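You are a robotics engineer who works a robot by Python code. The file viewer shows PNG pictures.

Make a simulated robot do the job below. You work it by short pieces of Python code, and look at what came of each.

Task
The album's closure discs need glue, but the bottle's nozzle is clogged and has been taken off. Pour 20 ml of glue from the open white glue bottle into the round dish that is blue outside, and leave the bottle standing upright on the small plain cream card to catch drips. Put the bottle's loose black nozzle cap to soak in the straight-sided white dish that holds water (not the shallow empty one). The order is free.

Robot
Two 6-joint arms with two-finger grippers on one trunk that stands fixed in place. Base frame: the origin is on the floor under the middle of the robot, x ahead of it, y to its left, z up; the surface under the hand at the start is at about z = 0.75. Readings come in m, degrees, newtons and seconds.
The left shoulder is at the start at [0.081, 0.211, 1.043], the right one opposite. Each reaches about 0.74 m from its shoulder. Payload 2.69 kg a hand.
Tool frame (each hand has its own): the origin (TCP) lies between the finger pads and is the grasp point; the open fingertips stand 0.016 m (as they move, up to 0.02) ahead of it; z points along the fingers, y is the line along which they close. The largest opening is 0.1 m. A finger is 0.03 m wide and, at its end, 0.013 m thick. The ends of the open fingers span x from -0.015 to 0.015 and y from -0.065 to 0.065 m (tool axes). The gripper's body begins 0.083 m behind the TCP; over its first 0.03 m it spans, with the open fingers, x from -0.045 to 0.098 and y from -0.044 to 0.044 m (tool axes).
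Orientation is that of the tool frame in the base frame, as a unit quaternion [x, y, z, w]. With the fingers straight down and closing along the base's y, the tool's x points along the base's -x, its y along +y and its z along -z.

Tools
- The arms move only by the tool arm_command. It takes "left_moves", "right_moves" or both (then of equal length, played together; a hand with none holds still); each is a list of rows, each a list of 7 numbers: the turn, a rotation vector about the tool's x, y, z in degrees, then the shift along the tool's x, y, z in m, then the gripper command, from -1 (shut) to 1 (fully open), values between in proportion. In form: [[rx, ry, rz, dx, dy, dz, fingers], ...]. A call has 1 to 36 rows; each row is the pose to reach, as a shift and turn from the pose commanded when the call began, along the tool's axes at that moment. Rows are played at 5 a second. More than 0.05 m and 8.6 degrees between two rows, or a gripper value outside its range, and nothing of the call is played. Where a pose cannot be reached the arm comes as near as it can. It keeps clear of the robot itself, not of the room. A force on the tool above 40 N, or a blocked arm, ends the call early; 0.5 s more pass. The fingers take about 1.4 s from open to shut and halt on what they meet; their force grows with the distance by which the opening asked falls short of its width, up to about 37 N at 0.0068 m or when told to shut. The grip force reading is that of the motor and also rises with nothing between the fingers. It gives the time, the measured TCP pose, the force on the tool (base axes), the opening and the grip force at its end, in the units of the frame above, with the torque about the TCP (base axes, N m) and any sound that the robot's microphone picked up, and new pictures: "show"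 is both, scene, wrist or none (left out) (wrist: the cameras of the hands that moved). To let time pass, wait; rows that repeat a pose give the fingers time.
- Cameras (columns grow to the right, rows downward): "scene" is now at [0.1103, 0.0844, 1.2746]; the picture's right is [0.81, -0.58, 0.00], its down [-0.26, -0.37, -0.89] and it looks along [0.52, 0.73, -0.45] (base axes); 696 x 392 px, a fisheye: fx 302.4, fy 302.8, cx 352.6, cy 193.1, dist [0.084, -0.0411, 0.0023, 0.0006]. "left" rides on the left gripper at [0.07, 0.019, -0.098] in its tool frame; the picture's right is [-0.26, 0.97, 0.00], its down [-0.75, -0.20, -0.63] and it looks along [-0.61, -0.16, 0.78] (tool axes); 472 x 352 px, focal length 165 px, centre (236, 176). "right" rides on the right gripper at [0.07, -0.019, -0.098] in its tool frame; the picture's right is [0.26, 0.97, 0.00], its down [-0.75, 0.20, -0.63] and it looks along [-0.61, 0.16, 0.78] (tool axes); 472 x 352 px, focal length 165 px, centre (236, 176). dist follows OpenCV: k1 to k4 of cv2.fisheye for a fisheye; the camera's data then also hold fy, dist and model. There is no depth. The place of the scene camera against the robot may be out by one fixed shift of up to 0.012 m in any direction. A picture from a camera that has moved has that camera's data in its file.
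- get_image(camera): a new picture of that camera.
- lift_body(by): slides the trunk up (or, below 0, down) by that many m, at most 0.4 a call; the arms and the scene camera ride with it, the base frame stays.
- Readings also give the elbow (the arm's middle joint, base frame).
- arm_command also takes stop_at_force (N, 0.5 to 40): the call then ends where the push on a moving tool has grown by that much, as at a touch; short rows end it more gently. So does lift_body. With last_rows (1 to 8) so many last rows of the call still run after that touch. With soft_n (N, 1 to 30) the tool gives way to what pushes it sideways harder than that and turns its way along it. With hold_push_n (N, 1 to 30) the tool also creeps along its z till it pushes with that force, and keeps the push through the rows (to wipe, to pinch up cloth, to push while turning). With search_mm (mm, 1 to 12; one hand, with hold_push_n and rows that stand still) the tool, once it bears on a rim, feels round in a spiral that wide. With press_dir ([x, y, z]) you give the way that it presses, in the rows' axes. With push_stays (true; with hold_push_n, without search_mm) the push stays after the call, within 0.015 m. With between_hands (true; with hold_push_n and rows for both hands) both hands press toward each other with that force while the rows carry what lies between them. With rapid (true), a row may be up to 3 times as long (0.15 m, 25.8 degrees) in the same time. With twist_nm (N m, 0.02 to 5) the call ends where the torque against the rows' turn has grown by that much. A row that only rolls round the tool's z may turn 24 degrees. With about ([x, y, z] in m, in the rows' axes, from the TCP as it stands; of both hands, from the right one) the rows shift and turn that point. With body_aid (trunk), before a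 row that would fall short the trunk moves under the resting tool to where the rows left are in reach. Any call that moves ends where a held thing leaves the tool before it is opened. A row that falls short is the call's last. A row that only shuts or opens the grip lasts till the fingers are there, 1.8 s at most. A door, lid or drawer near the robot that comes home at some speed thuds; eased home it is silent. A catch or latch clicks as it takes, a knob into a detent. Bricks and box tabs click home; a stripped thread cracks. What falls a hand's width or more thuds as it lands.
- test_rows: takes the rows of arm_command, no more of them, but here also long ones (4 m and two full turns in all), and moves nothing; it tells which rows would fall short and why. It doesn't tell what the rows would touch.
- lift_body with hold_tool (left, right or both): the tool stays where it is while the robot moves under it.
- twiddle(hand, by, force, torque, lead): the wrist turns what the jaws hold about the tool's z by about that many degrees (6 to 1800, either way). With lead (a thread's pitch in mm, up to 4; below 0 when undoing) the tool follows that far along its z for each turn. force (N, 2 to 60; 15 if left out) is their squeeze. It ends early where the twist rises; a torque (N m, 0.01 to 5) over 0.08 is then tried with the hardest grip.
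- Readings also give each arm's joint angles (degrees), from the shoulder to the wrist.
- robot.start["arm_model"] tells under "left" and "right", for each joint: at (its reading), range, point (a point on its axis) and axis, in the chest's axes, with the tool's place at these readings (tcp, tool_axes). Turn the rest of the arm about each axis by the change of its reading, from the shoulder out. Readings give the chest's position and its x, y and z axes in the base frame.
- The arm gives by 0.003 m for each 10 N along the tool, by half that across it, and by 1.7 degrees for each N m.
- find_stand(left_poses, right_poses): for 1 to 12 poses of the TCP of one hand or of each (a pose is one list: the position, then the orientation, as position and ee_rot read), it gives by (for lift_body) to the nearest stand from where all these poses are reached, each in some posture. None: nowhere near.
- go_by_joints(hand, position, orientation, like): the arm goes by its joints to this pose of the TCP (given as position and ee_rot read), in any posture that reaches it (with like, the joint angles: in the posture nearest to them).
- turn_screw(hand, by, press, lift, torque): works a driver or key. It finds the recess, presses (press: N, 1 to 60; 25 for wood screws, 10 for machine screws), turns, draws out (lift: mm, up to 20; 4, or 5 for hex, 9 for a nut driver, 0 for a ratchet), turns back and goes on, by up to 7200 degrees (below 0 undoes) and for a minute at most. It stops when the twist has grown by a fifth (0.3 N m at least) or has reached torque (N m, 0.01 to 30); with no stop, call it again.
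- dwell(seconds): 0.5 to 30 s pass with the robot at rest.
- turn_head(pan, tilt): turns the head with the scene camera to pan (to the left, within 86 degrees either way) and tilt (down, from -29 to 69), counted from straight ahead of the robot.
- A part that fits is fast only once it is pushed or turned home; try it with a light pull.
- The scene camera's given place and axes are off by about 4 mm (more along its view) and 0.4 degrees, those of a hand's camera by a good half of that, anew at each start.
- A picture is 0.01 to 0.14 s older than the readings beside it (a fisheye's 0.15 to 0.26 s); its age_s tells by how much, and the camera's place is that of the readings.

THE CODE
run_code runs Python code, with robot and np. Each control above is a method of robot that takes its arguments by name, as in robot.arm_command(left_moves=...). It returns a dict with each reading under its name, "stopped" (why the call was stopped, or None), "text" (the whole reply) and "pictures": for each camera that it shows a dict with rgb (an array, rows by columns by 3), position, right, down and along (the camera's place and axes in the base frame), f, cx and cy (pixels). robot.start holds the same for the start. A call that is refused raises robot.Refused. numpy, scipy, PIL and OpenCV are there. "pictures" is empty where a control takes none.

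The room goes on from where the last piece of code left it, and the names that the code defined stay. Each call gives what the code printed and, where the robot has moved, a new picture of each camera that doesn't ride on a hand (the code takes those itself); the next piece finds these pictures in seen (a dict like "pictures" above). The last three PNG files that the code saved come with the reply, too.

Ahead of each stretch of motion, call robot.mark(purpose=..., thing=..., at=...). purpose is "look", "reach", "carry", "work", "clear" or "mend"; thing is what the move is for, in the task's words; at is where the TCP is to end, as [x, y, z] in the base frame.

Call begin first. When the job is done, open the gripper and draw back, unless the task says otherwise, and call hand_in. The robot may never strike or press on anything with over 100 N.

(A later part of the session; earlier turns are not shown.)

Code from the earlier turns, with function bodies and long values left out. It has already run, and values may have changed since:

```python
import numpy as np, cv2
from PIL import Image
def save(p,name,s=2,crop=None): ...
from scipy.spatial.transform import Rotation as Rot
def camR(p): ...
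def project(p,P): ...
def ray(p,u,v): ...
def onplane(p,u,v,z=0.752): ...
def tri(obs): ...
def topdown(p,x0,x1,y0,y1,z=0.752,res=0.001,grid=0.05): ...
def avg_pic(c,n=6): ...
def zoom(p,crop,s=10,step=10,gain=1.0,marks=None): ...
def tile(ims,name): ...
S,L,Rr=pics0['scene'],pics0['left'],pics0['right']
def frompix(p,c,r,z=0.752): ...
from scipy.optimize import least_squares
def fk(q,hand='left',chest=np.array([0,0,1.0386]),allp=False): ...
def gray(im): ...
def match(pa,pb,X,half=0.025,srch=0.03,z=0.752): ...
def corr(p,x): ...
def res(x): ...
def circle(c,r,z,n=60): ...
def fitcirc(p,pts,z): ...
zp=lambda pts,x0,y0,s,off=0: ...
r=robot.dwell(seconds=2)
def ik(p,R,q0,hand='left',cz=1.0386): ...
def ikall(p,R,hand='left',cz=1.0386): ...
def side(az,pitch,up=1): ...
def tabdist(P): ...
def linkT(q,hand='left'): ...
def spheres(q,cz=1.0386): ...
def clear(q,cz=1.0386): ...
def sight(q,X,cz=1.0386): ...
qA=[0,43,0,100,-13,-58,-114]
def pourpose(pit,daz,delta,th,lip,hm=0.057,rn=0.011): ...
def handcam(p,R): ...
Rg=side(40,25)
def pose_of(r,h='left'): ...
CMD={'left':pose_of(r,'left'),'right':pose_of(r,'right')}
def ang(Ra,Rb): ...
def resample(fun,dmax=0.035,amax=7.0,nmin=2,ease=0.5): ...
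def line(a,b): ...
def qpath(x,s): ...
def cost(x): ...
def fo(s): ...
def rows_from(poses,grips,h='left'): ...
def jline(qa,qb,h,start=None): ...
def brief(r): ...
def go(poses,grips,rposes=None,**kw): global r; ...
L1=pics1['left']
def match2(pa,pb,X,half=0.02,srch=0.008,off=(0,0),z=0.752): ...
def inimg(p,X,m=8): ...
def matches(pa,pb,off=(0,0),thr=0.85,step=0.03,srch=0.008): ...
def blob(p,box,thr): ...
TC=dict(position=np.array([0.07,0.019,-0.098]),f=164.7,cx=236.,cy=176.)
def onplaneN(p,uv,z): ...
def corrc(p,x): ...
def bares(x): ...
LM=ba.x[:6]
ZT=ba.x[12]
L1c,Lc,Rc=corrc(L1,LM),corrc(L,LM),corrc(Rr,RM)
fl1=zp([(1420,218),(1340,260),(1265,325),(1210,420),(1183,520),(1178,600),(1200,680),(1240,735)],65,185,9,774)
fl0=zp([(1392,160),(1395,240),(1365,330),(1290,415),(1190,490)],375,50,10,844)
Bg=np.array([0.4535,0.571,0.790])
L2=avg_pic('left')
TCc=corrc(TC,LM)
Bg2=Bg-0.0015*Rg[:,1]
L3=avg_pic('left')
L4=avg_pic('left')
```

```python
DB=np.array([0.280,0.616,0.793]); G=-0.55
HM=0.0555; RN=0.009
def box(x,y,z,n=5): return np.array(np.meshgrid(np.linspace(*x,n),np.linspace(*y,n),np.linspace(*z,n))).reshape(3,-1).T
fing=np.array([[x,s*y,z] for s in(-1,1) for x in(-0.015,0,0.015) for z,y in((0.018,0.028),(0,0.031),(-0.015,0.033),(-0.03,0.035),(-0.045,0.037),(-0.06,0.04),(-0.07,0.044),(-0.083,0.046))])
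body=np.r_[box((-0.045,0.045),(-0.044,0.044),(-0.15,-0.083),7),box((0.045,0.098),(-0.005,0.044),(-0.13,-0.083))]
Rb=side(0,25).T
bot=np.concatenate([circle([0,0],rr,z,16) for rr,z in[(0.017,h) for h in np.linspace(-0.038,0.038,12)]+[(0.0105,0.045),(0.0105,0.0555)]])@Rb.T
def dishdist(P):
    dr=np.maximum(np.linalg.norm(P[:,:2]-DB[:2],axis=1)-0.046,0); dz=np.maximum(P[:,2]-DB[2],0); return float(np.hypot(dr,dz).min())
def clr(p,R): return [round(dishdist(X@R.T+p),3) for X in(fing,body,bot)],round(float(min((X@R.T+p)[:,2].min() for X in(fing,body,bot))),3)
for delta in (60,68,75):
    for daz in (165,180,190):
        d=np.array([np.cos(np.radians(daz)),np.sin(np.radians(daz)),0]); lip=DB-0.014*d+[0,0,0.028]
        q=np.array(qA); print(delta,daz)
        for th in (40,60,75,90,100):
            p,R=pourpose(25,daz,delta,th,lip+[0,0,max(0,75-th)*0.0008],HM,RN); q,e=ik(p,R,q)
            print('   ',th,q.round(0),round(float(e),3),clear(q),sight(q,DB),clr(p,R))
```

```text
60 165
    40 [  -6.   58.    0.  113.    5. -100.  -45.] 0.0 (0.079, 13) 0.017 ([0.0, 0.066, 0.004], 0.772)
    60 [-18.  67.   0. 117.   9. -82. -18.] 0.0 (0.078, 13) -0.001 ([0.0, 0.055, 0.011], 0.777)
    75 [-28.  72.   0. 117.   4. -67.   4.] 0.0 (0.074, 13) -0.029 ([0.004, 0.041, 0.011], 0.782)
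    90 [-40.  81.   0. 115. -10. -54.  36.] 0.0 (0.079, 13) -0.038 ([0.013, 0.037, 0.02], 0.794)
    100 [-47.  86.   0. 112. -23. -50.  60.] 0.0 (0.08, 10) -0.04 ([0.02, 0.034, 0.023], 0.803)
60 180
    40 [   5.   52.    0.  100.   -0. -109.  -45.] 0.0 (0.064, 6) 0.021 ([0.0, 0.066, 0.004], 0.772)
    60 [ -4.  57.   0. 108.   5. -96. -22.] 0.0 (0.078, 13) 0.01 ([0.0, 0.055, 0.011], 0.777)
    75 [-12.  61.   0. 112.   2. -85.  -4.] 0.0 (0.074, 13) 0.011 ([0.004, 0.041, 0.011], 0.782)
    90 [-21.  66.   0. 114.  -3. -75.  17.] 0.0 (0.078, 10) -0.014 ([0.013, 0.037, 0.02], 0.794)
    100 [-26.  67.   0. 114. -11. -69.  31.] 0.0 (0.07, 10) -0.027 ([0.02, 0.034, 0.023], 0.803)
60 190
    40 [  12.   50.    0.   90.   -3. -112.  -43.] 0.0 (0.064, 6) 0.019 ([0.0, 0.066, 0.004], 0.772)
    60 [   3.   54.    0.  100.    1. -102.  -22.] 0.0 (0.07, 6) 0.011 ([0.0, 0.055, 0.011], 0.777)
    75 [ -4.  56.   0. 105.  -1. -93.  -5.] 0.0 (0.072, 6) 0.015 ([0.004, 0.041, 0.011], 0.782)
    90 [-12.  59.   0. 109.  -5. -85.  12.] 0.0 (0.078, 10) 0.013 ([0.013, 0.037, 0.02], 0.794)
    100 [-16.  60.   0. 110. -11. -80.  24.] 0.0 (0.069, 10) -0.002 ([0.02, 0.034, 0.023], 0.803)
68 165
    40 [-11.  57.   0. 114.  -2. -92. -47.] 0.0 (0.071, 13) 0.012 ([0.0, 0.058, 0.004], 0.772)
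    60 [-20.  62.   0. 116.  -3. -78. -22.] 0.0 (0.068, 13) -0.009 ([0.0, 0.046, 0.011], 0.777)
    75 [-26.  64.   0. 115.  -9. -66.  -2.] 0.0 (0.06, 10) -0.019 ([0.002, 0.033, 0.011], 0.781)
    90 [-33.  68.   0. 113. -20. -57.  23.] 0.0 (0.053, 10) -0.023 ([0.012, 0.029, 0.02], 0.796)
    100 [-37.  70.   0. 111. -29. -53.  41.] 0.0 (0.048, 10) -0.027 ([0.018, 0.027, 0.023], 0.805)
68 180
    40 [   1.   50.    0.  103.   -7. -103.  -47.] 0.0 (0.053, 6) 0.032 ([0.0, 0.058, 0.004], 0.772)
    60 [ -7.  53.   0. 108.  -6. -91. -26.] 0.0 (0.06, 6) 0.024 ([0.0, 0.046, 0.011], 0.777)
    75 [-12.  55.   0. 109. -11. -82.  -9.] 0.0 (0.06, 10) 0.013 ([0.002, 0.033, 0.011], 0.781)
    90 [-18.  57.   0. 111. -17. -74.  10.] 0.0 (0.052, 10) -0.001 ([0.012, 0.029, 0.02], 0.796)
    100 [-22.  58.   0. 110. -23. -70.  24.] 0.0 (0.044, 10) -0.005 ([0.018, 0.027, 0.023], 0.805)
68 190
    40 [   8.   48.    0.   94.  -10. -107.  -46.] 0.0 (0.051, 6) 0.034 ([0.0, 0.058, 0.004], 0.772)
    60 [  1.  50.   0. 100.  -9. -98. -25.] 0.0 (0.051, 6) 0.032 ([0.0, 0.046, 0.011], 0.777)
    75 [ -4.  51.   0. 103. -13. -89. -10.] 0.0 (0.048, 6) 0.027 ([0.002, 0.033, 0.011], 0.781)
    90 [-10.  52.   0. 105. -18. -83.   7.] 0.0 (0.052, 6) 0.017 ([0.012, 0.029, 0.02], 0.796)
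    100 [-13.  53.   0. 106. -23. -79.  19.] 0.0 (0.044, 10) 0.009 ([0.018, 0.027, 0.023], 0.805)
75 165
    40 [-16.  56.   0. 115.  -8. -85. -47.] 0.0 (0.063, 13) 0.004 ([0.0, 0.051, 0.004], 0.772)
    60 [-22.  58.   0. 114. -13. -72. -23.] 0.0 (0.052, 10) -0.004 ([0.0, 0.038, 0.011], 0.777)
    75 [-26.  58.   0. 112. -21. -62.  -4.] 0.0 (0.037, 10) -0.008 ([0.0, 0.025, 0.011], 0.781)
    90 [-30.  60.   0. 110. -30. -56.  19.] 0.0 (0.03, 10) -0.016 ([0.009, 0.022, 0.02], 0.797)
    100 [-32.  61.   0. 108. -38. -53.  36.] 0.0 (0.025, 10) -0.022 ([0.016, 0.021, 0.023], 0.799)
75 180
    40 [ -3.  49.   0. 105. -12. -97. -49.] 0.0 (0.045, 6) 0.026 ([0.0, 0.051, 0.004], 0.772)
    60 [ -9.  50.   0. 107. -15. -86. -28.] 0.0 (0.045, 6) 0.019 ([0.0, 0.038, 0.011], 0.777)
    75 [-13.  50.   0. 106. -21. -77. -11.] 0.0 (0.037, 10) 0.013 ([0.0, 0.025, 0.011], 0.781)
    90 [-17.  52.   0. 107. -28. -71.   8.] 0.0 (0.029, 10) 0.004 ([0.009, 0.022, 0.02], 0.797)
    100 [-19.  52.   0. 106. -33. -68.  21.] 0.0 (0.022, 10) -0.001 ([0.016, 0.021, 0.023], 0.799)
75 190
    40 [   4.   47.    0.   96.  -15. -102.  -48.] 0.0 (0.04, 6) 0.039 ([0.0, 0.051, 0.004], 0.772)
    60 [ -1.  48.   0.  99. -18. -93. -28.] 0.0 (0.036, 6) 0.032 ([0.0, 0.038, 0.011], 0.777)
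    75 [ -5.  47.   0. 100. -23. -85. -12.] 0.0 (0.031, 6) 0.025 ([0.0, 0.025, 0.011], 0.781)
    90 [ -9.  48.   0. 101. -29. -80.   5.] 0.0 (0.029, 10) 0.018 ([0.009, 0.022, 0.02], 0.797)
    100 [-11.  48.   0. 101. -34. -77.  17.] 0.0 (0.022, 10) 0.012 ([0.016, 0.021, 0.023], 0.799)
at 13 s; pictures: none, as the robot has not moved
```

```python
DAZ,DEL=180,68
dd=np.array([np.cos(np.radians(DAZ)),np.sin(np.radians(DAZ)),0])
ths=np.arange(35,111,5); hs=[]
for th in ths:
    for h in np.arange(0.026,0.12,0.001):
        p,R=pourpose(25,DAZ,DEL,th,DB-0.014*dd+[0,0,h],HM,RN)
        if min(clr(p,R)[0])>=0.010: break
    hs.append(h)
print(dict(zip(ths.tolist(),np.round(hs,3).tolist())))
def liph(th): return np.interp(th,[35,45,60,75,90,110],[0.078,0.069,0.055,0.040,0.028,0.026])
def PP(th): return pourpose(25,DAZ,DEL,th,DB-0.014*dd+[0,0,liph(th)],HM,RN)
for th in (45,55,65,75,85,95): print(th,clr(*PP(th)))
pa,Ra=CMD['left']; pb,Rb_=PP(45); print(pb)
def bez(P,s):
    P=[np.array(p,float) for p in P]
    while len(P)>1: P=[a+(b-a)*s for a,b in zip(P[:-1],P[1:])]
    return P[0]
def sm(s,a,b): t=min(max((s-a)/(b-a),0),1); return t*t*(3-2*t)
def tiltR(az,th):
    d=np.radians(az+DEL); k=np.array([-np.sin(d),np.cos(d),0]); return Rot.from_rotvec(k*np.radians(th)).as_matrix()@side(az,25)
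def carry(s):
    return bez([pa,pa+[0,0,0.085],pb+[0.04,-0.015,0.02],pb],s),tiltR(40+(DAZ-DEL-40)*sm(s,0.08,1),45*sm(s,0.3,1.0))
P=resample(carry,0.022,6.5); print(len(P)); q=np.array(r['left_joint angles'])
for p,R in P:
    q,e=ik(p,R,q); print(p.round(3),q.round(0),round(float(e),3),clear(q),clr(p,R))
print(robot.test_rows(left_moves=rows_from(P,G))['text'])
```

```text
{35: 0.085, 40: 0.082, 45: 0.075, 50: 0.068, 55: 0.062, 60: 0.057, 65: 0.053, 70: 0.048, 75: 0.042, 80: 0.037, 85: 0.031, 90: 0.026, 95: 0.026, 100: 0.026, 105: 0.026, 110: 0.026}
45 ([0.008, 0.068, 0.018], 0.79)
55 ([0.008, 0.062, 0.023], 0.792)
65 ([0.007, 0.054, 0.024], 0.792)
75 ([0.008, 0.042, 0.023], 0.793)
85 ([0.01, 0.033, 0.021], 0.795)
95 ([0.015, 0.027, 0.021], 0.799)
[0.33960839 0.616      0.82911953]
17
[0.452 0.572 0.8  ] [  -6.   49.    0.  102.   -7.  -53. -114.] 0.0 (0.039, 6) ([0.062, 0.054, 0.115], 0.762)
[0.448 0.574 0.821] [  -6.   53.    0.  105.   -5.  -57. -112.] 0.0 (0.055, 6) ([0.071, 0.057, 0.111], 0.783)
[0.44  0.577 0.835] [  -5.   53.    0.  108.   -6.  -66. -110.] 0.0 (0.06, 6) ([0.079, 0.065, 0.102], 0.797)
[0.433 0.58  0.842] [  -2.   51.    0.  108.   -8.  -73. -109.] 0.0 (0.057, 6) ([0.082, 0.072, 0.095], 0.804)
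[0.426 0.583 0.846] [   0.   50.    0.  108.   -9.  -79. -107.] 0.0 (0.055, 6) ([0.08, 0.078, 0.089], 0.807)
[0.419 0.585 0.848] [   2.   50.    0.  108.   -9.  -84. -103.] 0.0 (0.055, 6) ([0.076, 0.083, 0.084], 0.808)
[0.413 0.588 0.849] [  4.  49.   0. 107.  -9. -89. -99.] 0.0 (0.056, 6) ([0.072, 0.087, 0.08], 0.809)
[0.407 0.59  0.849] [  5.  49.   0. 107.  -9. -92. -95.] 0.0 (0.057, 5) ([0.067, 0.091, 0.075], 0.809)
[0.401 0.592 0.849] [  6.  49.   0. 106.  -9. -95. -90.] 0.0 (0.058, 5) ([0.062, 0.093, 0.072], 0.808)
[0.395 0.595 0.848] [  6.  50.   0. 106.  -8. -97. -84.] 0.0 (0.059, 5) ([0.057, 0.095, 0.068], 0.807)
[0.389 0.597 0.847] [  6.  50.   0. 106.  -7. -99. -78.] 0.0 (0.061, 5) ([0.051, 0.095, 0.064], 0.806)
[0.383 0.6   0.846] [   6.   51.    0.  105.   -7. -101.  -72.] 0.0 (0.063, 5) ([0.046, 0.095, 0.059], 0.804)
[0.376 0.602 0.844] [   6.   51.    0.  105.   -6. -102.  -66.] 0.0 (0.064, 5) ([0.04, 0.092, 0.053], 0.803)
[0.369 0.605 0.842] [   5.   52.    0.  105.   -5. -103.  -59.] 0.0 (0.066, 5) ([0.032, 0.089, 0.046], 0.801)
[0.36  0.608 0.838] [   4.   52.    0.  105.   -5. -103.  -53.] 0.0 (0.067, 6) ([0.024, 0.084, 0.039], 0.798)
[0.348 0.613 0.833] [   2.   53.    0.  106.   -4. -103.  -45.] 0.0 (0.068, 6) ([0.013, 0.075, 0.027], 0.794)
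[0.34  0.616 0.829] [  -1.   54.    0.  107.   -3. -103.  -42.] 0.0 (0.069, 6) ([0.008, 0.068, 0.018], 0.79)
every row is in reach
at 13 s; pictures: scene
```

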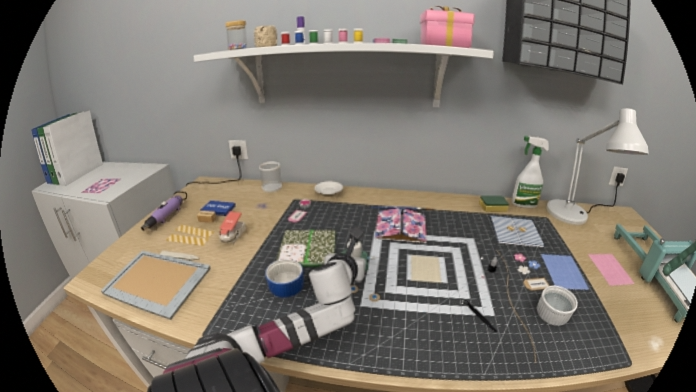

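```python
def liph(th): return np.interp(th,[35,45,60,75,90,110],[0.084,0.074,0.058,0.043,0.029,0.026])
pb,Rb_=PP(45)
P=resample(carry,0.022,6.5)
robot.mark(purpose='carry',thing='open white glue bottle, to the round blue dish',at=[float(v) for v in pb])
go(P,G)
FR=[]
def snap(th,n=6):
    f=dict(th=th,t=r['time_s'],r=r,L=avg_pic('left',n),S=avg_pic('scene',n)); FR.append(f); return f
f=snap(45)
save(f['L'],'left.png',3); tile([zoom(L4,(170,70,310,220),5),zoom(f['L'],(170,70,310,220),5)],'a.png'); tile([zoom(f['S'],(250,220,350,310),9)],'b.png')
```

```text
t 16.6 stopped None pos [0.3407, 0.6141, 0.8342] rot [0.323, 0.815, 0.458, -0.146] F [-0.5, -0.4, -0.3] None T [0.02, 0.03, 0.02] w 0.0268 ff 18.2 q [-0.2, 54.9, 0.0, 107.5, -2.5, -104.1, -41.9] cz 1.0388
  >> left joints allow a turn about the tool's z of: [130.0, -210.0]
  err [ 0.0011 -0.0019  0.0001] 0.39
at 17 s; pictures: scene, left.png, a.png, b.png
```

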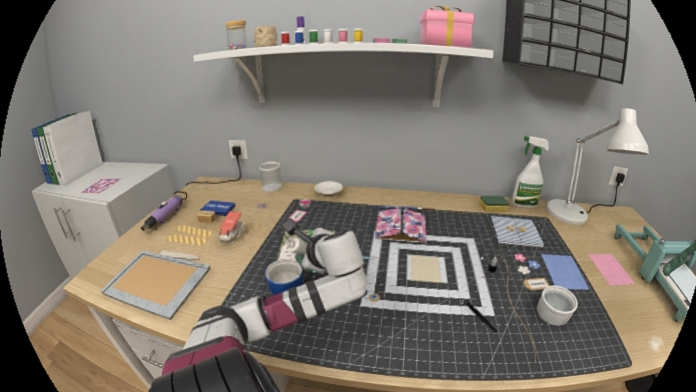

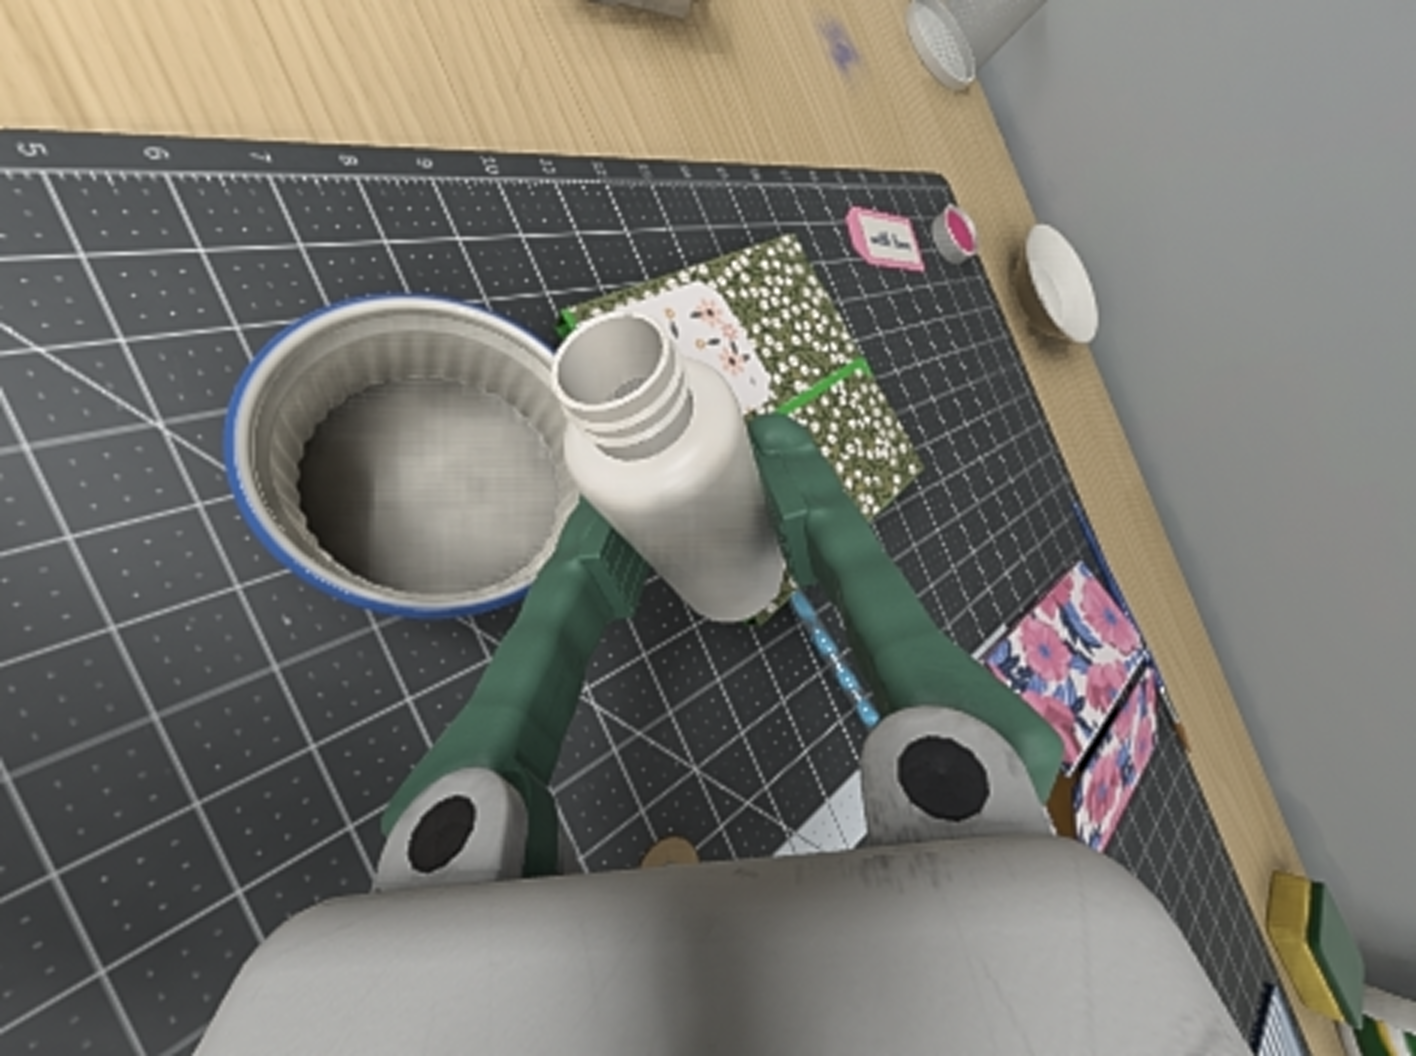

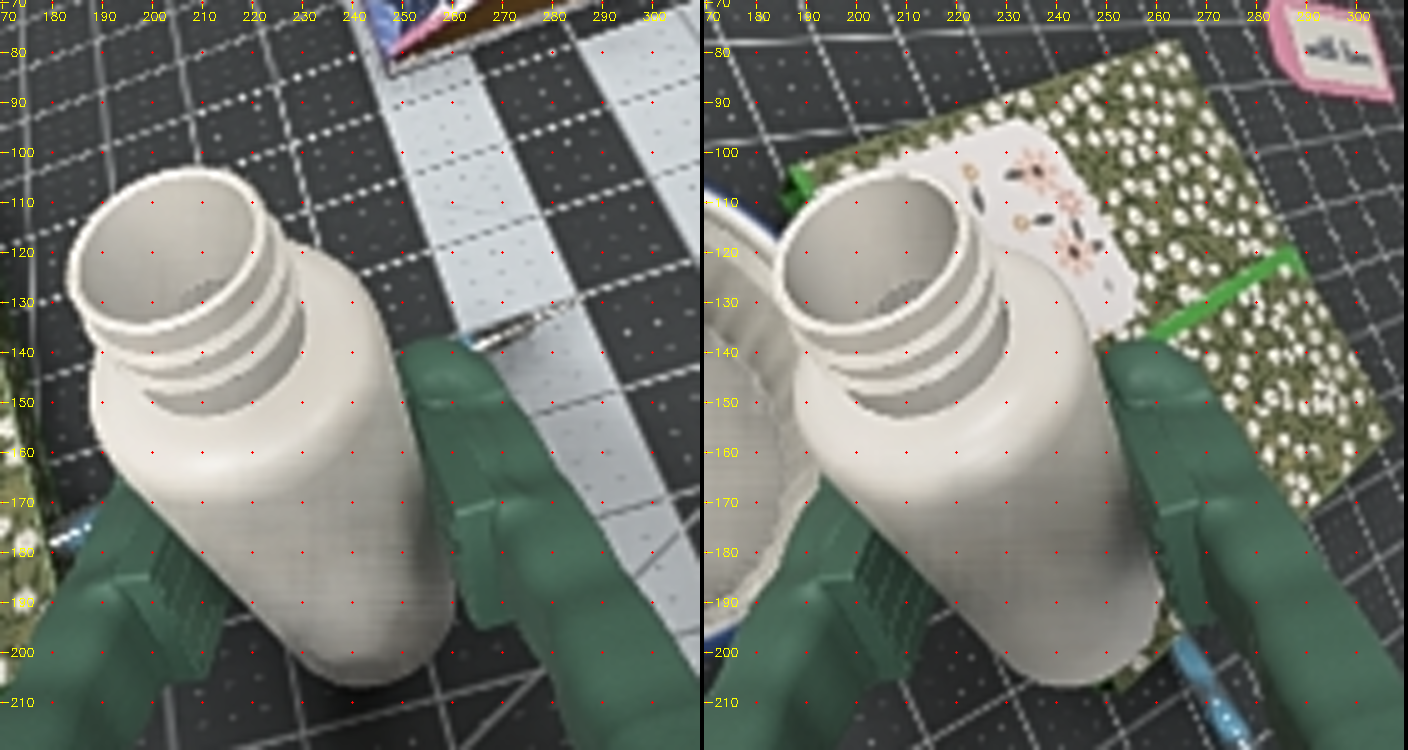

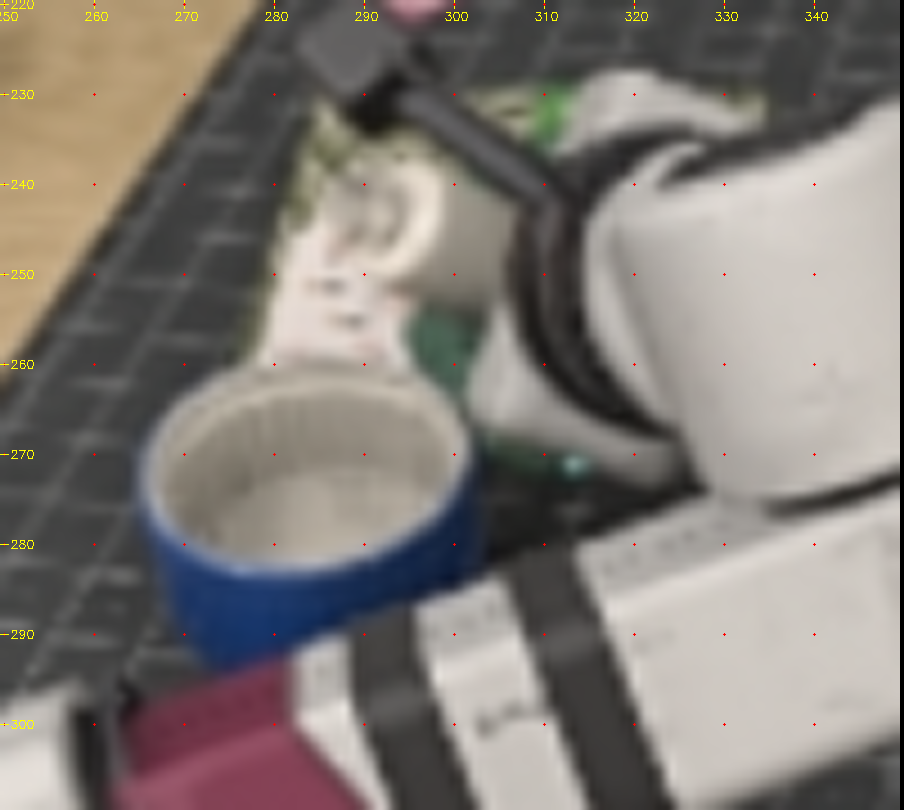

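```python
from scipy.ndimage import map_coordinates, gaussian_filter
F45=corrc(FR[0]['L'],LM)
Image.fromarray(topdown(F45,0.15,0.45,0.48,0.8,z=ZT,res=0.0003)).save('td.png')
# grid: estimate angle, pitch and phase from the top-down views
def gridfit(p,rect):
    x0,x1,y0,y1=rect; rs=0.0005; im=topdown(p,x0,x1,y0,y1,ZT,rs,None); g=gray(im)
    med=cv2.medianBlur(im,15).astype(int); ok=(med.max(2)<110)&(med.max(2)>25)&(med.max(2)-med.min(2)<9)
    ok=cv2.erode(ok.astype(np.uint8),np.ones((13,13)))>0
    hp=(g-gray(med.astype(np.uint8)))[ok]; rr,cc=np.nonzero(ok); X=x1-rr*rs; Y=y1-cc*rs
    sel=hp>8; hp,X,Y=hp[sel],X[sel],Y[sel]; out=[]
    for a0 in (45,135):
        best=max(((abs(z:=np.sum(hp*np.exp(2j*np.pi*(X*np.cos(np.radians(a))+Y*np.sin(np.radians(a)))/pt))),a,pt,np.angle(z)/2/np.pi*pt) for a in np.arange(a0-3,a0+3,0.2) for pt in np.arange(0.023,0.027,0.0001)))
        out.append(np.round(best[1:],4))
    return out
print(gridfit(F45,(0.15,0.45,0.48,0.8))); print(gridfit(L1c,(0.2,0.7,0.3,0.8))); print(gridfit(Lc,(0.15,0.6,0.25,0.7)))
tile([zoom(F45,(65,85,205,215),8,marks=np.r_[project(F45,circle(DB,0.0453,0.793,120)),project(F45,circle(DB,0.0375,0.756,120))])],'a.png')
```

```text
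[array([45.6   ,  0.0249,  0.0074]), array([135.    ,   0.0249,   0.0021])]
[array([46.6   ,  0.0249,  0.0062]), array([136.2   ,   0.0247,   0.0112])]
[array([46.    ,  0.0252, -0.0034]), array([136.    ,   0.0252,  -0.0105])]
at 17 s; pictures: td.png, a.png
```

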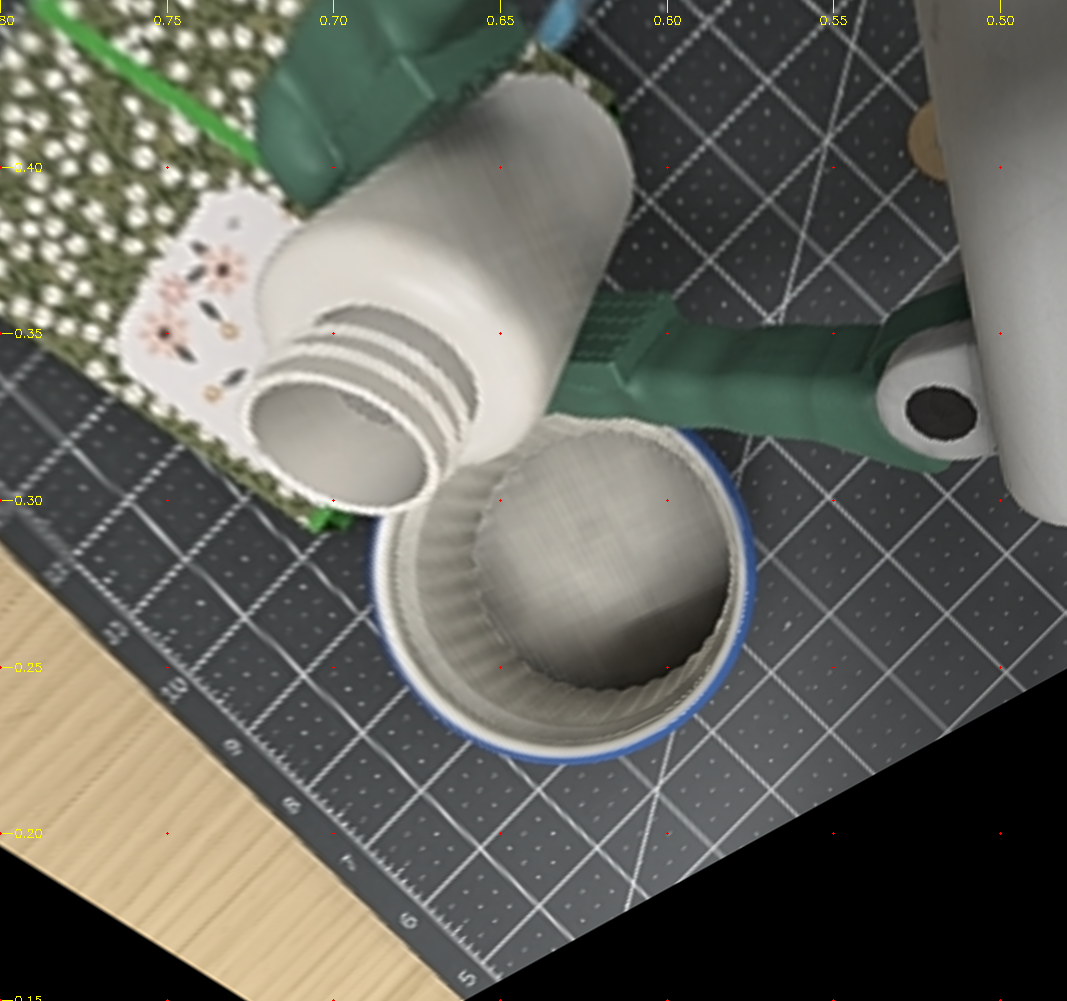

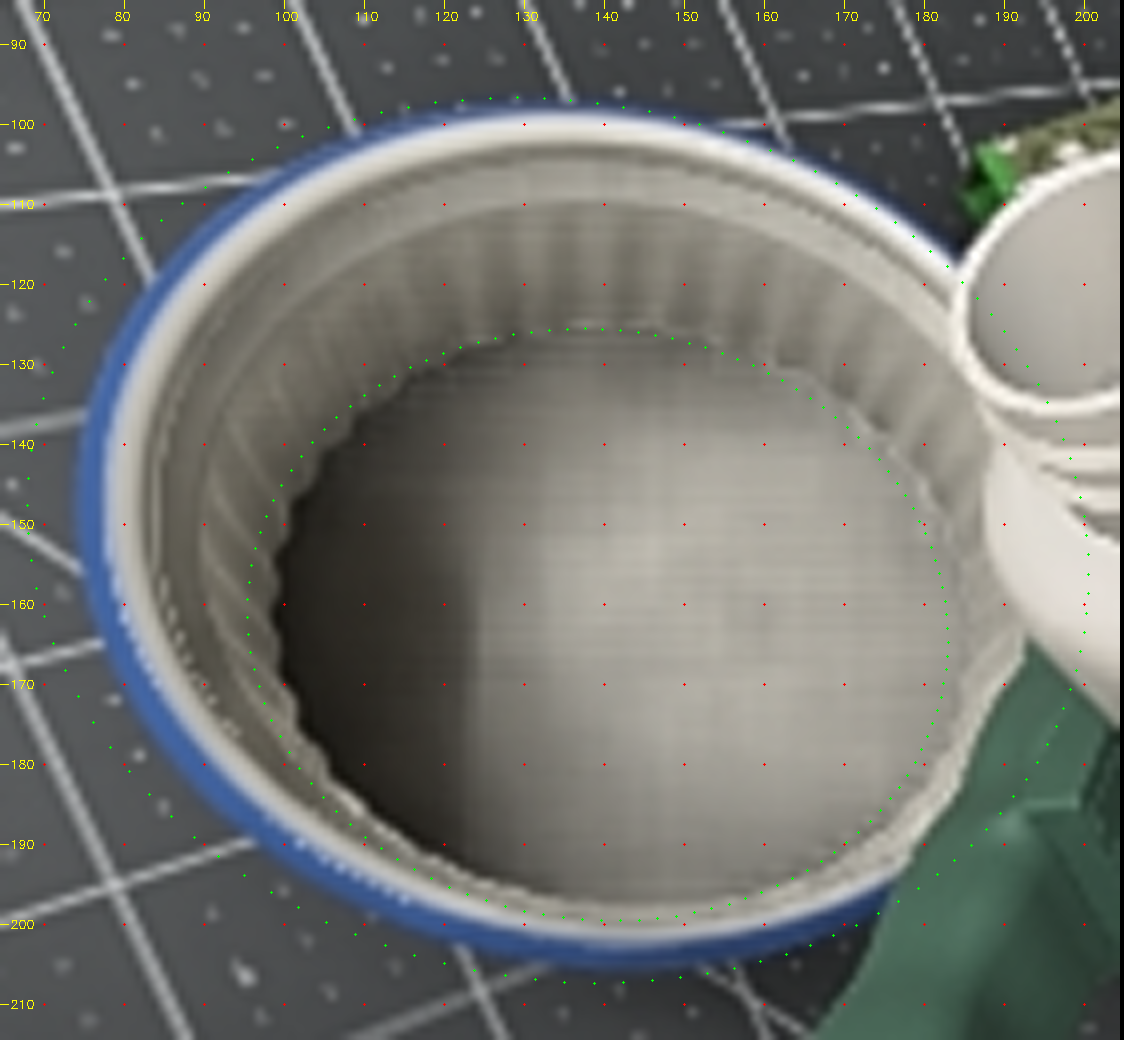

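```python
GA=np.radians(45.6); GP=0.025; GU=np.array([np.cos(GA),np.sin(GA),0]); GV=np.array([-np.sin(GA),np.cos(GA),0])
GO=np.array([0.45-791*0.0003,0.8-658*0.0003,ZT])
def projd(p,P):
    q=(np.atleast_2d(P)-p['position'])@camR(p); z=np.maximum(q[:,2],1e-4); x=q[:,0]/z; y=q[:,1]/z; s=1+p.get('k1',0)*np.minimum(x*x+y*y,4)
    return np.stack([p['cx']+p['f']*x*s,p['cy']+p['f']*y*s],1)
def adj(p,x):
    q=dict(p); q['position']=p['position']+x[:3]; q['right'],q['down'],q['along']=(camR(p)@Rot.from_rotvec(x[3:6]).as_matrix()).T; return q
def ortho(p):
    q=dict(p); q['right'],q['down'],q['along']=Rot.from_matrix(camR(p)).as_matrix().T; return q
GPTS=[];GDIR=[]
for i in range(-8,20):
    for j in range(-16,5):
        for t in (0.25,0.5,0.75):
            GPTS+= [GO+GP*((i+t)*GU+j*GV),GO+GP*(i*GU+(j+t)*GV)]; GDIR+=[GU,GV]
GPTS=np.array(GPTS);GDIR=np.array(GDIR); k=((GPTS-GO)@GV<2.6*GP)&(GPTS[:,0]+GPTS[:,1]>0.64); GPTS,GDIR=GPTS[k],GDIR[k]
def gridobs(p,w,maxd=0.3):
    g=gaussian_filter(gray(p['rgb']),0.6); med=cv2.medianBlur(p['rgb'],7).astype(int)
    ok=cv2.erode(((med.max(2)<125)&(med.max(2)>15)&(np.abs(med[...,1]-med[...,2])<5)&(med[...,2]-med[...,0]>=0)&(med[...,2]-med[...,0]<12)).astype(np.uint8),np.ones((5,5)))>0
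    uv=projd(p,GPTS); k=(uv[:,0]>6)&(uv[:,0]<465)&(uv[:,1]>6)&(uv[:,1]<270)&(np.linalg.norm(GPTS-p['position'],axis=1)<maxd)
    k[k]=ok[uv[k,1].round().astype(int),uv[k,0].round().astype(int)]
    P,D,uv=GPTS[k],GDIR[k],uv[k]; t=projd(p,P+0.001*D)-uv; t/=np.linalg.norm(t,axis=1)[:,None]; nn=np.c_[-t[:,1],t[:,0]]
    s=np.arange(-w,w+0.01,0.1); pr=0
    for a in (-2,-1,0,1,2):
        Q=uv[:,None]+a*t[:,None]+s[None,:,None]*nn[:,None]; pr=pr+map_coordinates(g,[Q[...,1],Q[...,0]],order=3,mode='nearest')/5
    im=pr.argmax(1); good=(im>3)&(im<len(s)-4)&(pr.max(1)-np.maximum(pr[:,0],pr[:,-1])>12)
    return P[good],(uv+s[im][:,None]*nn)[good],nn[good]
def register(p,maxd=0.3,ws=(6,3,2.5)):
    p=ortho(p)
    for w in ws:
        P,uv,nn=gridobs(p,w,maxd)
        s=least_squares(lambda x:np.r_[((projd(adj(p,x),P)-uv)*nn).sum(1)/0.3,x[:3]/0.003,x[3:]/0.015],np.zeros(6),loss='cauchy',x_scale=0.003); p=adj(p,s.x)
    p['obs']=(P,uv,nn); p['res']=(len(P),round(float(np.median(np.abs(s.fun[:-6]))*0.3),3)); return p
views={'L1':L1,'L2':L2,'F45':FR[0]['L'],'L0':L}; REG={}
for k,v in views.items():
    c=corrc(v,LM); REG[k]=register(c,0.6 if k=='L0' else 0.3,(3,2,2) if k=='L0' else (6,3,2.5)); print(k,REG[k]['res'],(REG[k]['position']-c['position']).round(4),round(ang(camR(c),camR(REG[k])),2))
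# intrinsics check
ks=list(REG)
def ires(x):
    out=[]
    for i,k in enumerate(ks):
        p=adj(REG[k],x[4+6*i:10+6*i]); p['f']+=x[0]; p['cx']+=x[1]; p['cy']+=x[2]; p['k1']=x[3]; P,uv,nn=p['obs']; out.append(((projd(p,P)-uv)*nn).sum(1)/0.3)
    return np.concatenate(out)
si=least_squares(ires,np.zeros(4+6*len(ks)),loss='cauchy',x_scale=np.r_[1,1,1,0.003,np.full(6*len(ks),0.003)]); print(si.x[:4].round(4),np.median(np.abs(si.fun))*0.3)
```

```text
L1 (230, 0.01) [-0.0001  0.0013 -0.0017] 0.73
L2 (193, 0.01) [-0.0013 -0.0004 -0.0003] 0.57
F45 (226, 0.009) [ 0.0027 -0.0024  0.0002] 0.89
L0 (606, 0.101) [ 0.0059  0.0045 -0.0034] 0.32
[ 0.4578 -0.1423 -0.1322  0.0009] 0.08233646228657707
at 17 s; pictures: none, as the robot has not moved
```

```python
def edgefind(p,c,rad,z,ch,w=4,sign=1,phis=None,thr=3):
    if phis is None: phis=np.arange(0,360,3)
    ph=np.radians(phis); P=np.c_[c[0]+rad*np.cos(ph),c[1]+rad*np.sin(ph),np.full(len(ph),z)]
    uv=projd(p,P); t=projd(p,P+0.0003*np.c_[-np.sin(ph),np.cos(ph),0*ph])-uv; t/=np.linalg.norm(t,axis=1)[:,None]; nn=np.c_[-t[:,1],t[:,0]]
    nn*=np.sign(((projd(p,P+0.0003*np.c_[np.cos(ph),np.sin(ph),0*ph])-uv)*nn).sum(1))[:,None]
    s=np.arange(-w,w+0.01,0.1); pr=0
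    for a in(-1.5,-0.75,0,0.75,1.5):
        Q=uv[:,None]+a*t[:,None]+s[None,:,None]*nn[:,None]; pr=pr+map_coordinates(ch,[Q[...,1],Q[...,0]],order=3,mode='nearest')/5
    gr=np.gradient(pr,0.1,axis=1); gr=np.abs(gr) if sign==0 else sign*gr; im=gr.argmax(1)
    good=(im>2)&(im<len(s)-3)&(gr.max(1)>thr)&(uv[:,0]>3)&(uv[:,1]>3)&(uv[:,0]<468)&(uv[:,1]<348)
    return (uv+s[im][:,None]*nn)[good],np.array(phis)[good]
def blueness(p): im=p['rgb'].astype(float); return gaussian_filter(im[...,2]-im[...,0],0.5)
def lum(p): return gaussian_filter(gray(p['rgb']),0.5)
def cres(p,uv,c,rad,z):
    P=onplaneN(p,uv,z); d=P[:,:2]-c; n=np.linalg.norm(d,axis=1); Q=np.c_[c+d/n[:,None]*rad,P[:,2]]
    a=projd(p,Q); t=projd(p,Q+0.0003*np.c_[-d[:,1]/n,d[:,0]/n,0*n])-a; t/=np.linalg.norm(t,axis=1)[:,None]
    return (uv-a)[:,0]*t[:,1]-(uv-a)[:,1]*t[:,0]
zz=lambda pts,x0,y0,s,off=0: np.array(zp(pts,x0,y0,s,off))
man={'F45':zz([(104,500),(130,350),(220,220),(380,135),(560,112),(740,150),(900,235),(140,660),(260,810),(450,915),(640,943),(820,905)],65,85,8),
     'L1':zz([(853,620),(872,480),(932,342),(1042,203),(1175,115),(1290,90),(1390,103),(1455,175),(1483,300),(1465,450),(1400,595),(1280,745),(1160,830),(1050,853),(950,828),(878,745)],65,185,9,774)}
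s=least_squares(lambda x:np.concatenate([cres(REG[k],man[k],x[:2],x[2],x[3]) for k in man]),[0.283,0.615,0.043,0.793],x_scale=0.001); print(s.x.round(4),np.abs(s.fun).max())
RIM=s.x
for it in range(2):
    E={k:edgefind(REG[k],RIM[:2],RIM[2],RIM[3],lum(REG[k]),2,-1,thr=25)[0] for k in('F45','L1','L0')}
    s=least_squares(lambda x:np.concatenate([cres(REG[k],E[k],x[:2],x[2],x[3]) for k in E]),RIM,x_scale=0.001,loss='cauchy',f_scale=0.3); RIM=s.x; print(RIM.round(4),np.median(np.abs(s.fun)),[len(v) for v in E.values()])
fm={'F45':zz([(275,600),(290,500),(330,425),(400,372),(470,343),(560,330),(680,330),(760,352),(830,385),(890,440),(935,520),(955,610),(950,720),(910,810),(820,870),(720,898),(620,903),(500,885),(400,835),(320,760),(285,680)],65,85,8),'L1':np.array(fl1),'L0':np.array(fl0)}
for k in fm:
    s=least_squares(lambda x:cres(REG[k],fm[k],RIM[:2],x[0],x[1]),[0.037,0.757],x_scale=0.001); print(k,'floor',s.x.round(4),np.abs(s.fun).mean())
s=least_squares(lambda x:np.concatenate([cres(REG[k],fm[k],RIM[:2],x[0],x[1]) for k in fm]),[0.037,0.757],x_scale=0.001); print('floor',s.x.round(4),np.abs(s.fun).mean()); FLOOR=s.x
def kept(th,rb=0.0158,rn=0.008,H=0.092,hs=0.076,hn=0.080):
    z=np.arange(0.0001,H,0.0002); rr=np.interp(z,[0,hs,hn,H],[rb,rb,rn,rn]); t=np.radians(th)
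    x=np.clip((rn-(H-z)/np.tan(t))/rr,-1,1); return float((rr**2*(np.arccos(x)-x*np.sqrt(1-x*x))).sum()*0.0002*1e6)
print({th:round(kept(th),1) for th in range(44,100,2)})
```

```text
[0.2825 0.6158 0.0424 0.797 ] 1.3988044708309018
[0.2827 0.6156 0.0421 0.7975] 0.17834914976896019 [85, 120, 108]
[0.2827 0.6156 0.0421 0.7975] 0.1914343484913425 [85, 118, 108]
F45 floor [0.0367 0.7628] 0.6921411156041101
L1 floor [0.0368 0.7603] 0.2252886373639145
L0 floor [0.0403 0.7571] 0.26352821278980343
floor [0.037  0.7609] 0.6733918303579811
{44: 61.7, 46: 61.3, 48: 60.9, 50: 60.4, 52: 59.9, 54: 59.4, 56: 58.7, 58: 58.0, 60: 57.2, 62: 56.3, 64: 55.2, 66: 54.0, 68: 52.5, 70: 50.7, 72: 48.5, 74: 45.8, 76: 42.4, 78: 38.3, 80: 33.8, 82: 29.3, 84: 24.7, 86: 20.1, 88: 15.8, 90: 11.7, 92: 7.9, 94: 4.8, 96: 2.7, 98: 1.6}
at 17 s; pictures: none, as the robot has not moved
```

```python
TH=45
def tilt(th,rate=3.0,hold=0):
    global TH
    n=max(1,int(np.ceil(abs(th-TH)/rate))); P=[PP(t) for t in np.linspace(TH,th,n+1)[1:]]+[PP(th)]*hold
    go(P,G); TH=th
def show(f,name='a.png'):
    tile([zoom(f['L'],(0,0,260,210),5,20),zoom(f['S'],(260,230,315,300),9)],name)
robot.mark(purpose='work',thing='pour 20 ml of glue into the round blue dish',at=[float(v) for v in PP(84)[0]])
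tilt(62); f=snap(62); show(f)
```

```text
t 18.3 stopped None pos [0.3478, 0.6155, 0.8307] rot [0.253, 0.828, 0.501, -0.02] F [0.7, 0.1, -1.3] None T [0.0, 0.02, -0.03] w 0.0268 ff 18.9 q [-7.7, 57.6, 0.0, 111.1, -3.1, -92.7, -22.4] cz 1.0388
  >> left joints allow a turn about the tool's z of: [150.0, -190.0]
  err [ 0.0006 -0.0005 -0.0002] 0.45
at 19 s; pictures: scene, a.png
```

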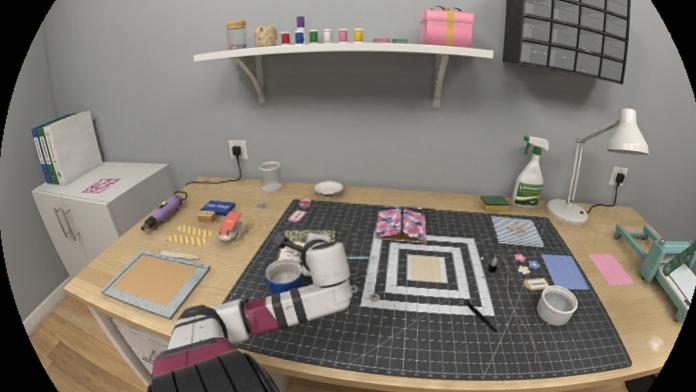

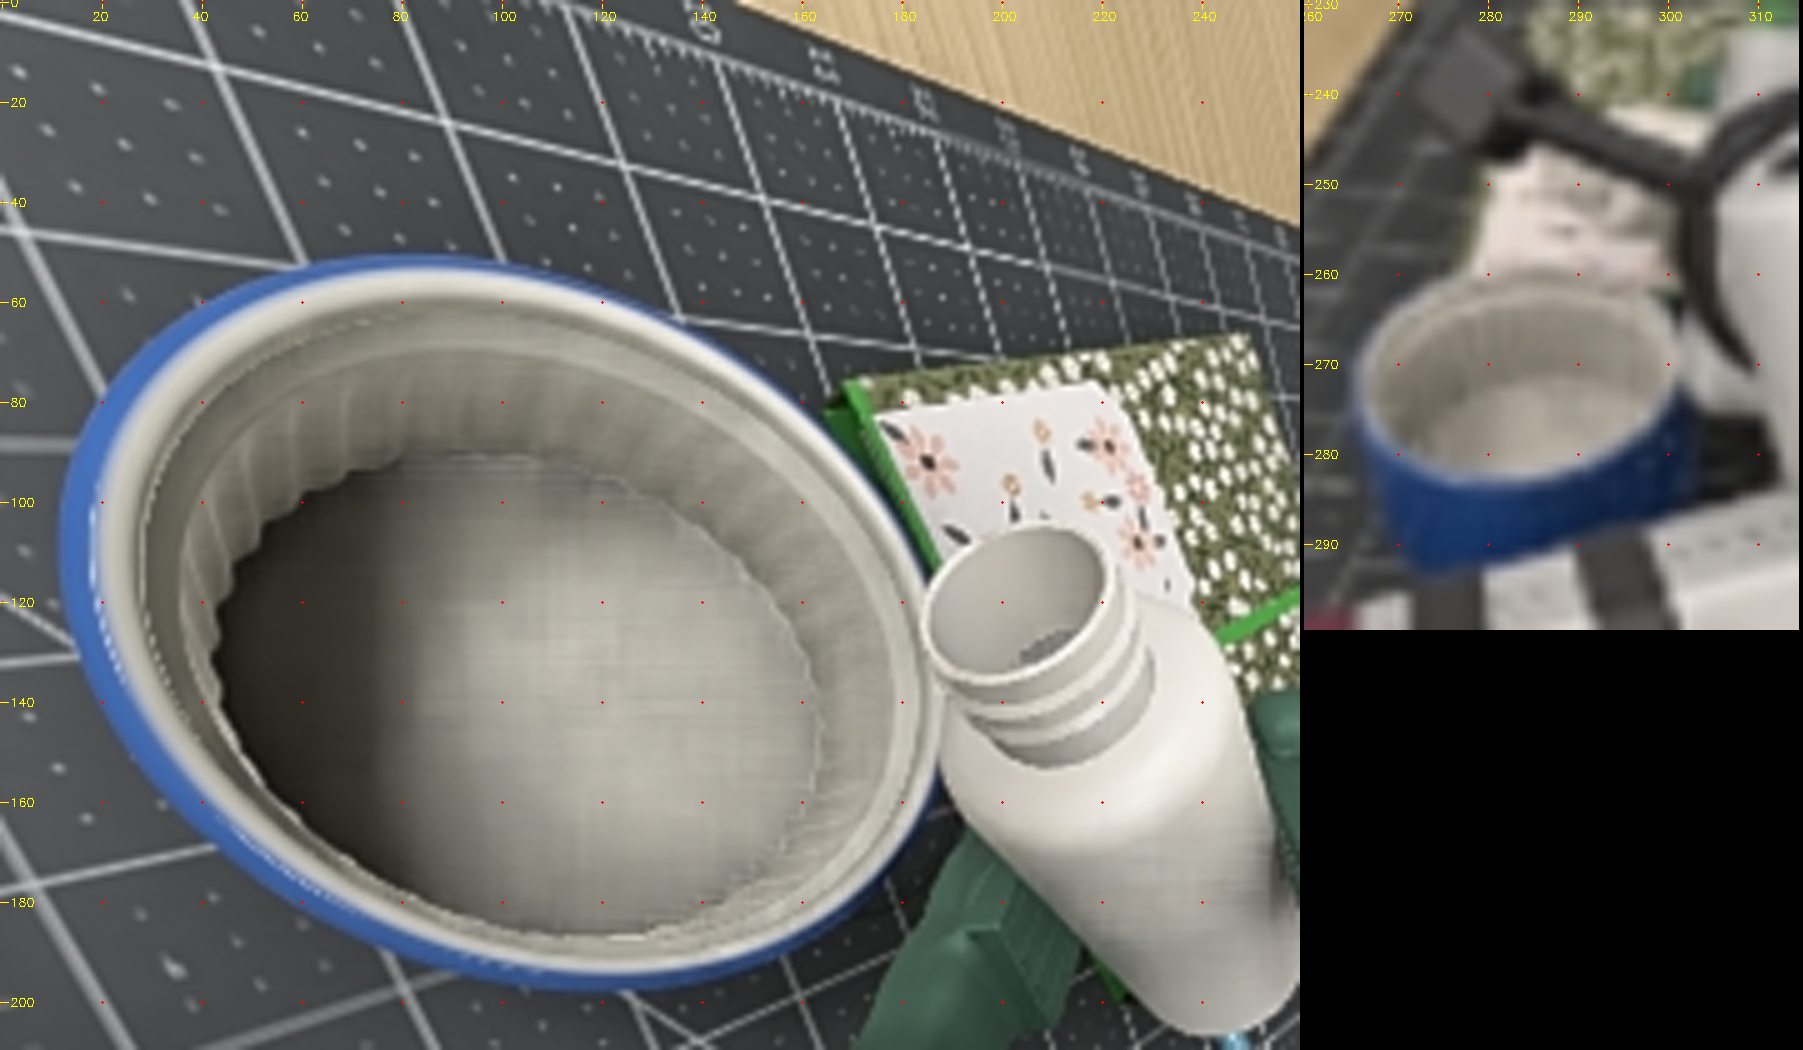

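```python
def analyse(f,name='b.png',zs=None):
    p=register(corrc(f['L'],LM),0.25,(8,4,2.5)); 
    for it in range(3):
        E=edgefind(p,RIM[:2],RIM[2],RIM[3],lum(p),4 if it==0 else 2.5,-1,thr=20)[0]; P,uv,nn=gridobs(p,2.5,0.25)
        s=least_squares(lambda x:np.r_[((projd(adj(p,x),P)-uv)*nn).sum(1)/0.3,cres(adj(p,x),E,RIM[:2],RIM[2],RIM[3])/0.5,x[:3]/0.003,x[3:]/0.015],np.zeros(6),loss='cauchy',x_scale=0.003); p=adj(p,s.x)
    f['P']=p; print('reg',len(P),len(E),np.median(np.abs(s.fun[:len(P)])).round(2)*0.3,np.median(np.abs(s.fun[len(P):-6])).round(2)*0.5,'cam',p['position'].round(4))
    return p
def unwrap(p,rad=0.0372,z0=0.752,z1=0.785,ph0=-10,ph1=230):
    ph=np.radians(np.arange(ph0,ph1,0.2)); z=np.arange(z1,z0,-0.000125); PH,Z=np.meshgrid(ph,z)
    uv=projd(p,np.c_[RIM[0]+rad*np.cos(PH.ravel()),RIM[1]+rad*np.sin(PH.ravel()),Z.ravel()]).astype(np.float32)
    im=cv2.remap(p['rgb'],uv[:,0].reshape(Z.shape),uv[:,1].reshape(Z.shape),cv2.INTER_CUBIC).copy()
    for zz_ in np.arange(0.754,z1,0.002):
        rr=int(round((z1-zz_)/0.000125)); cv2.putText(im,'%d'%round(zz_*1000),(2,rr+4),0,0.35,(255,0,0),1)
        for c in range(50,im.shape[1],100): cv2.circle(im,(c,rr),1,(255,0,0),-1)
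    return im
tilt(69,1.75); f=snap(69); show(f)
for g in FR: analyse(g)
Image.fromarray(np.concatenate([unwrap(g['P']) for g in FR],0)).save('b.png')
```

```text
t 22.5 stopped None pos [0.3481, 0.6161, 0.8314] rot [0.222, 0.828, 0.515, 0.028] F [-0.3, -0.6, -0.3] None T [-0.01, 0.01, 0.0] w 0.0268 ff 19.1 q [-10.6, 58.1, 0.0, 111.8, -5.0, -88.3, -14.6] cz 1.0388
  >> left joints allow a turn about the tool's z of: [150.0, -180.0]
  err [-0.0009  0.0001  0.0009] 0.42
reg 188 87 0.009 0.205 cam [0.2972 0.5685 0.9375]
reg 138 116 0.081 0.28 cam [0.2751 0.5693 0.9157]
reg 124 107 0.099 0.295 cam [0.2667 0.5689 0.9062]
at 23 s; pictures: scene, a.png, b.png
```

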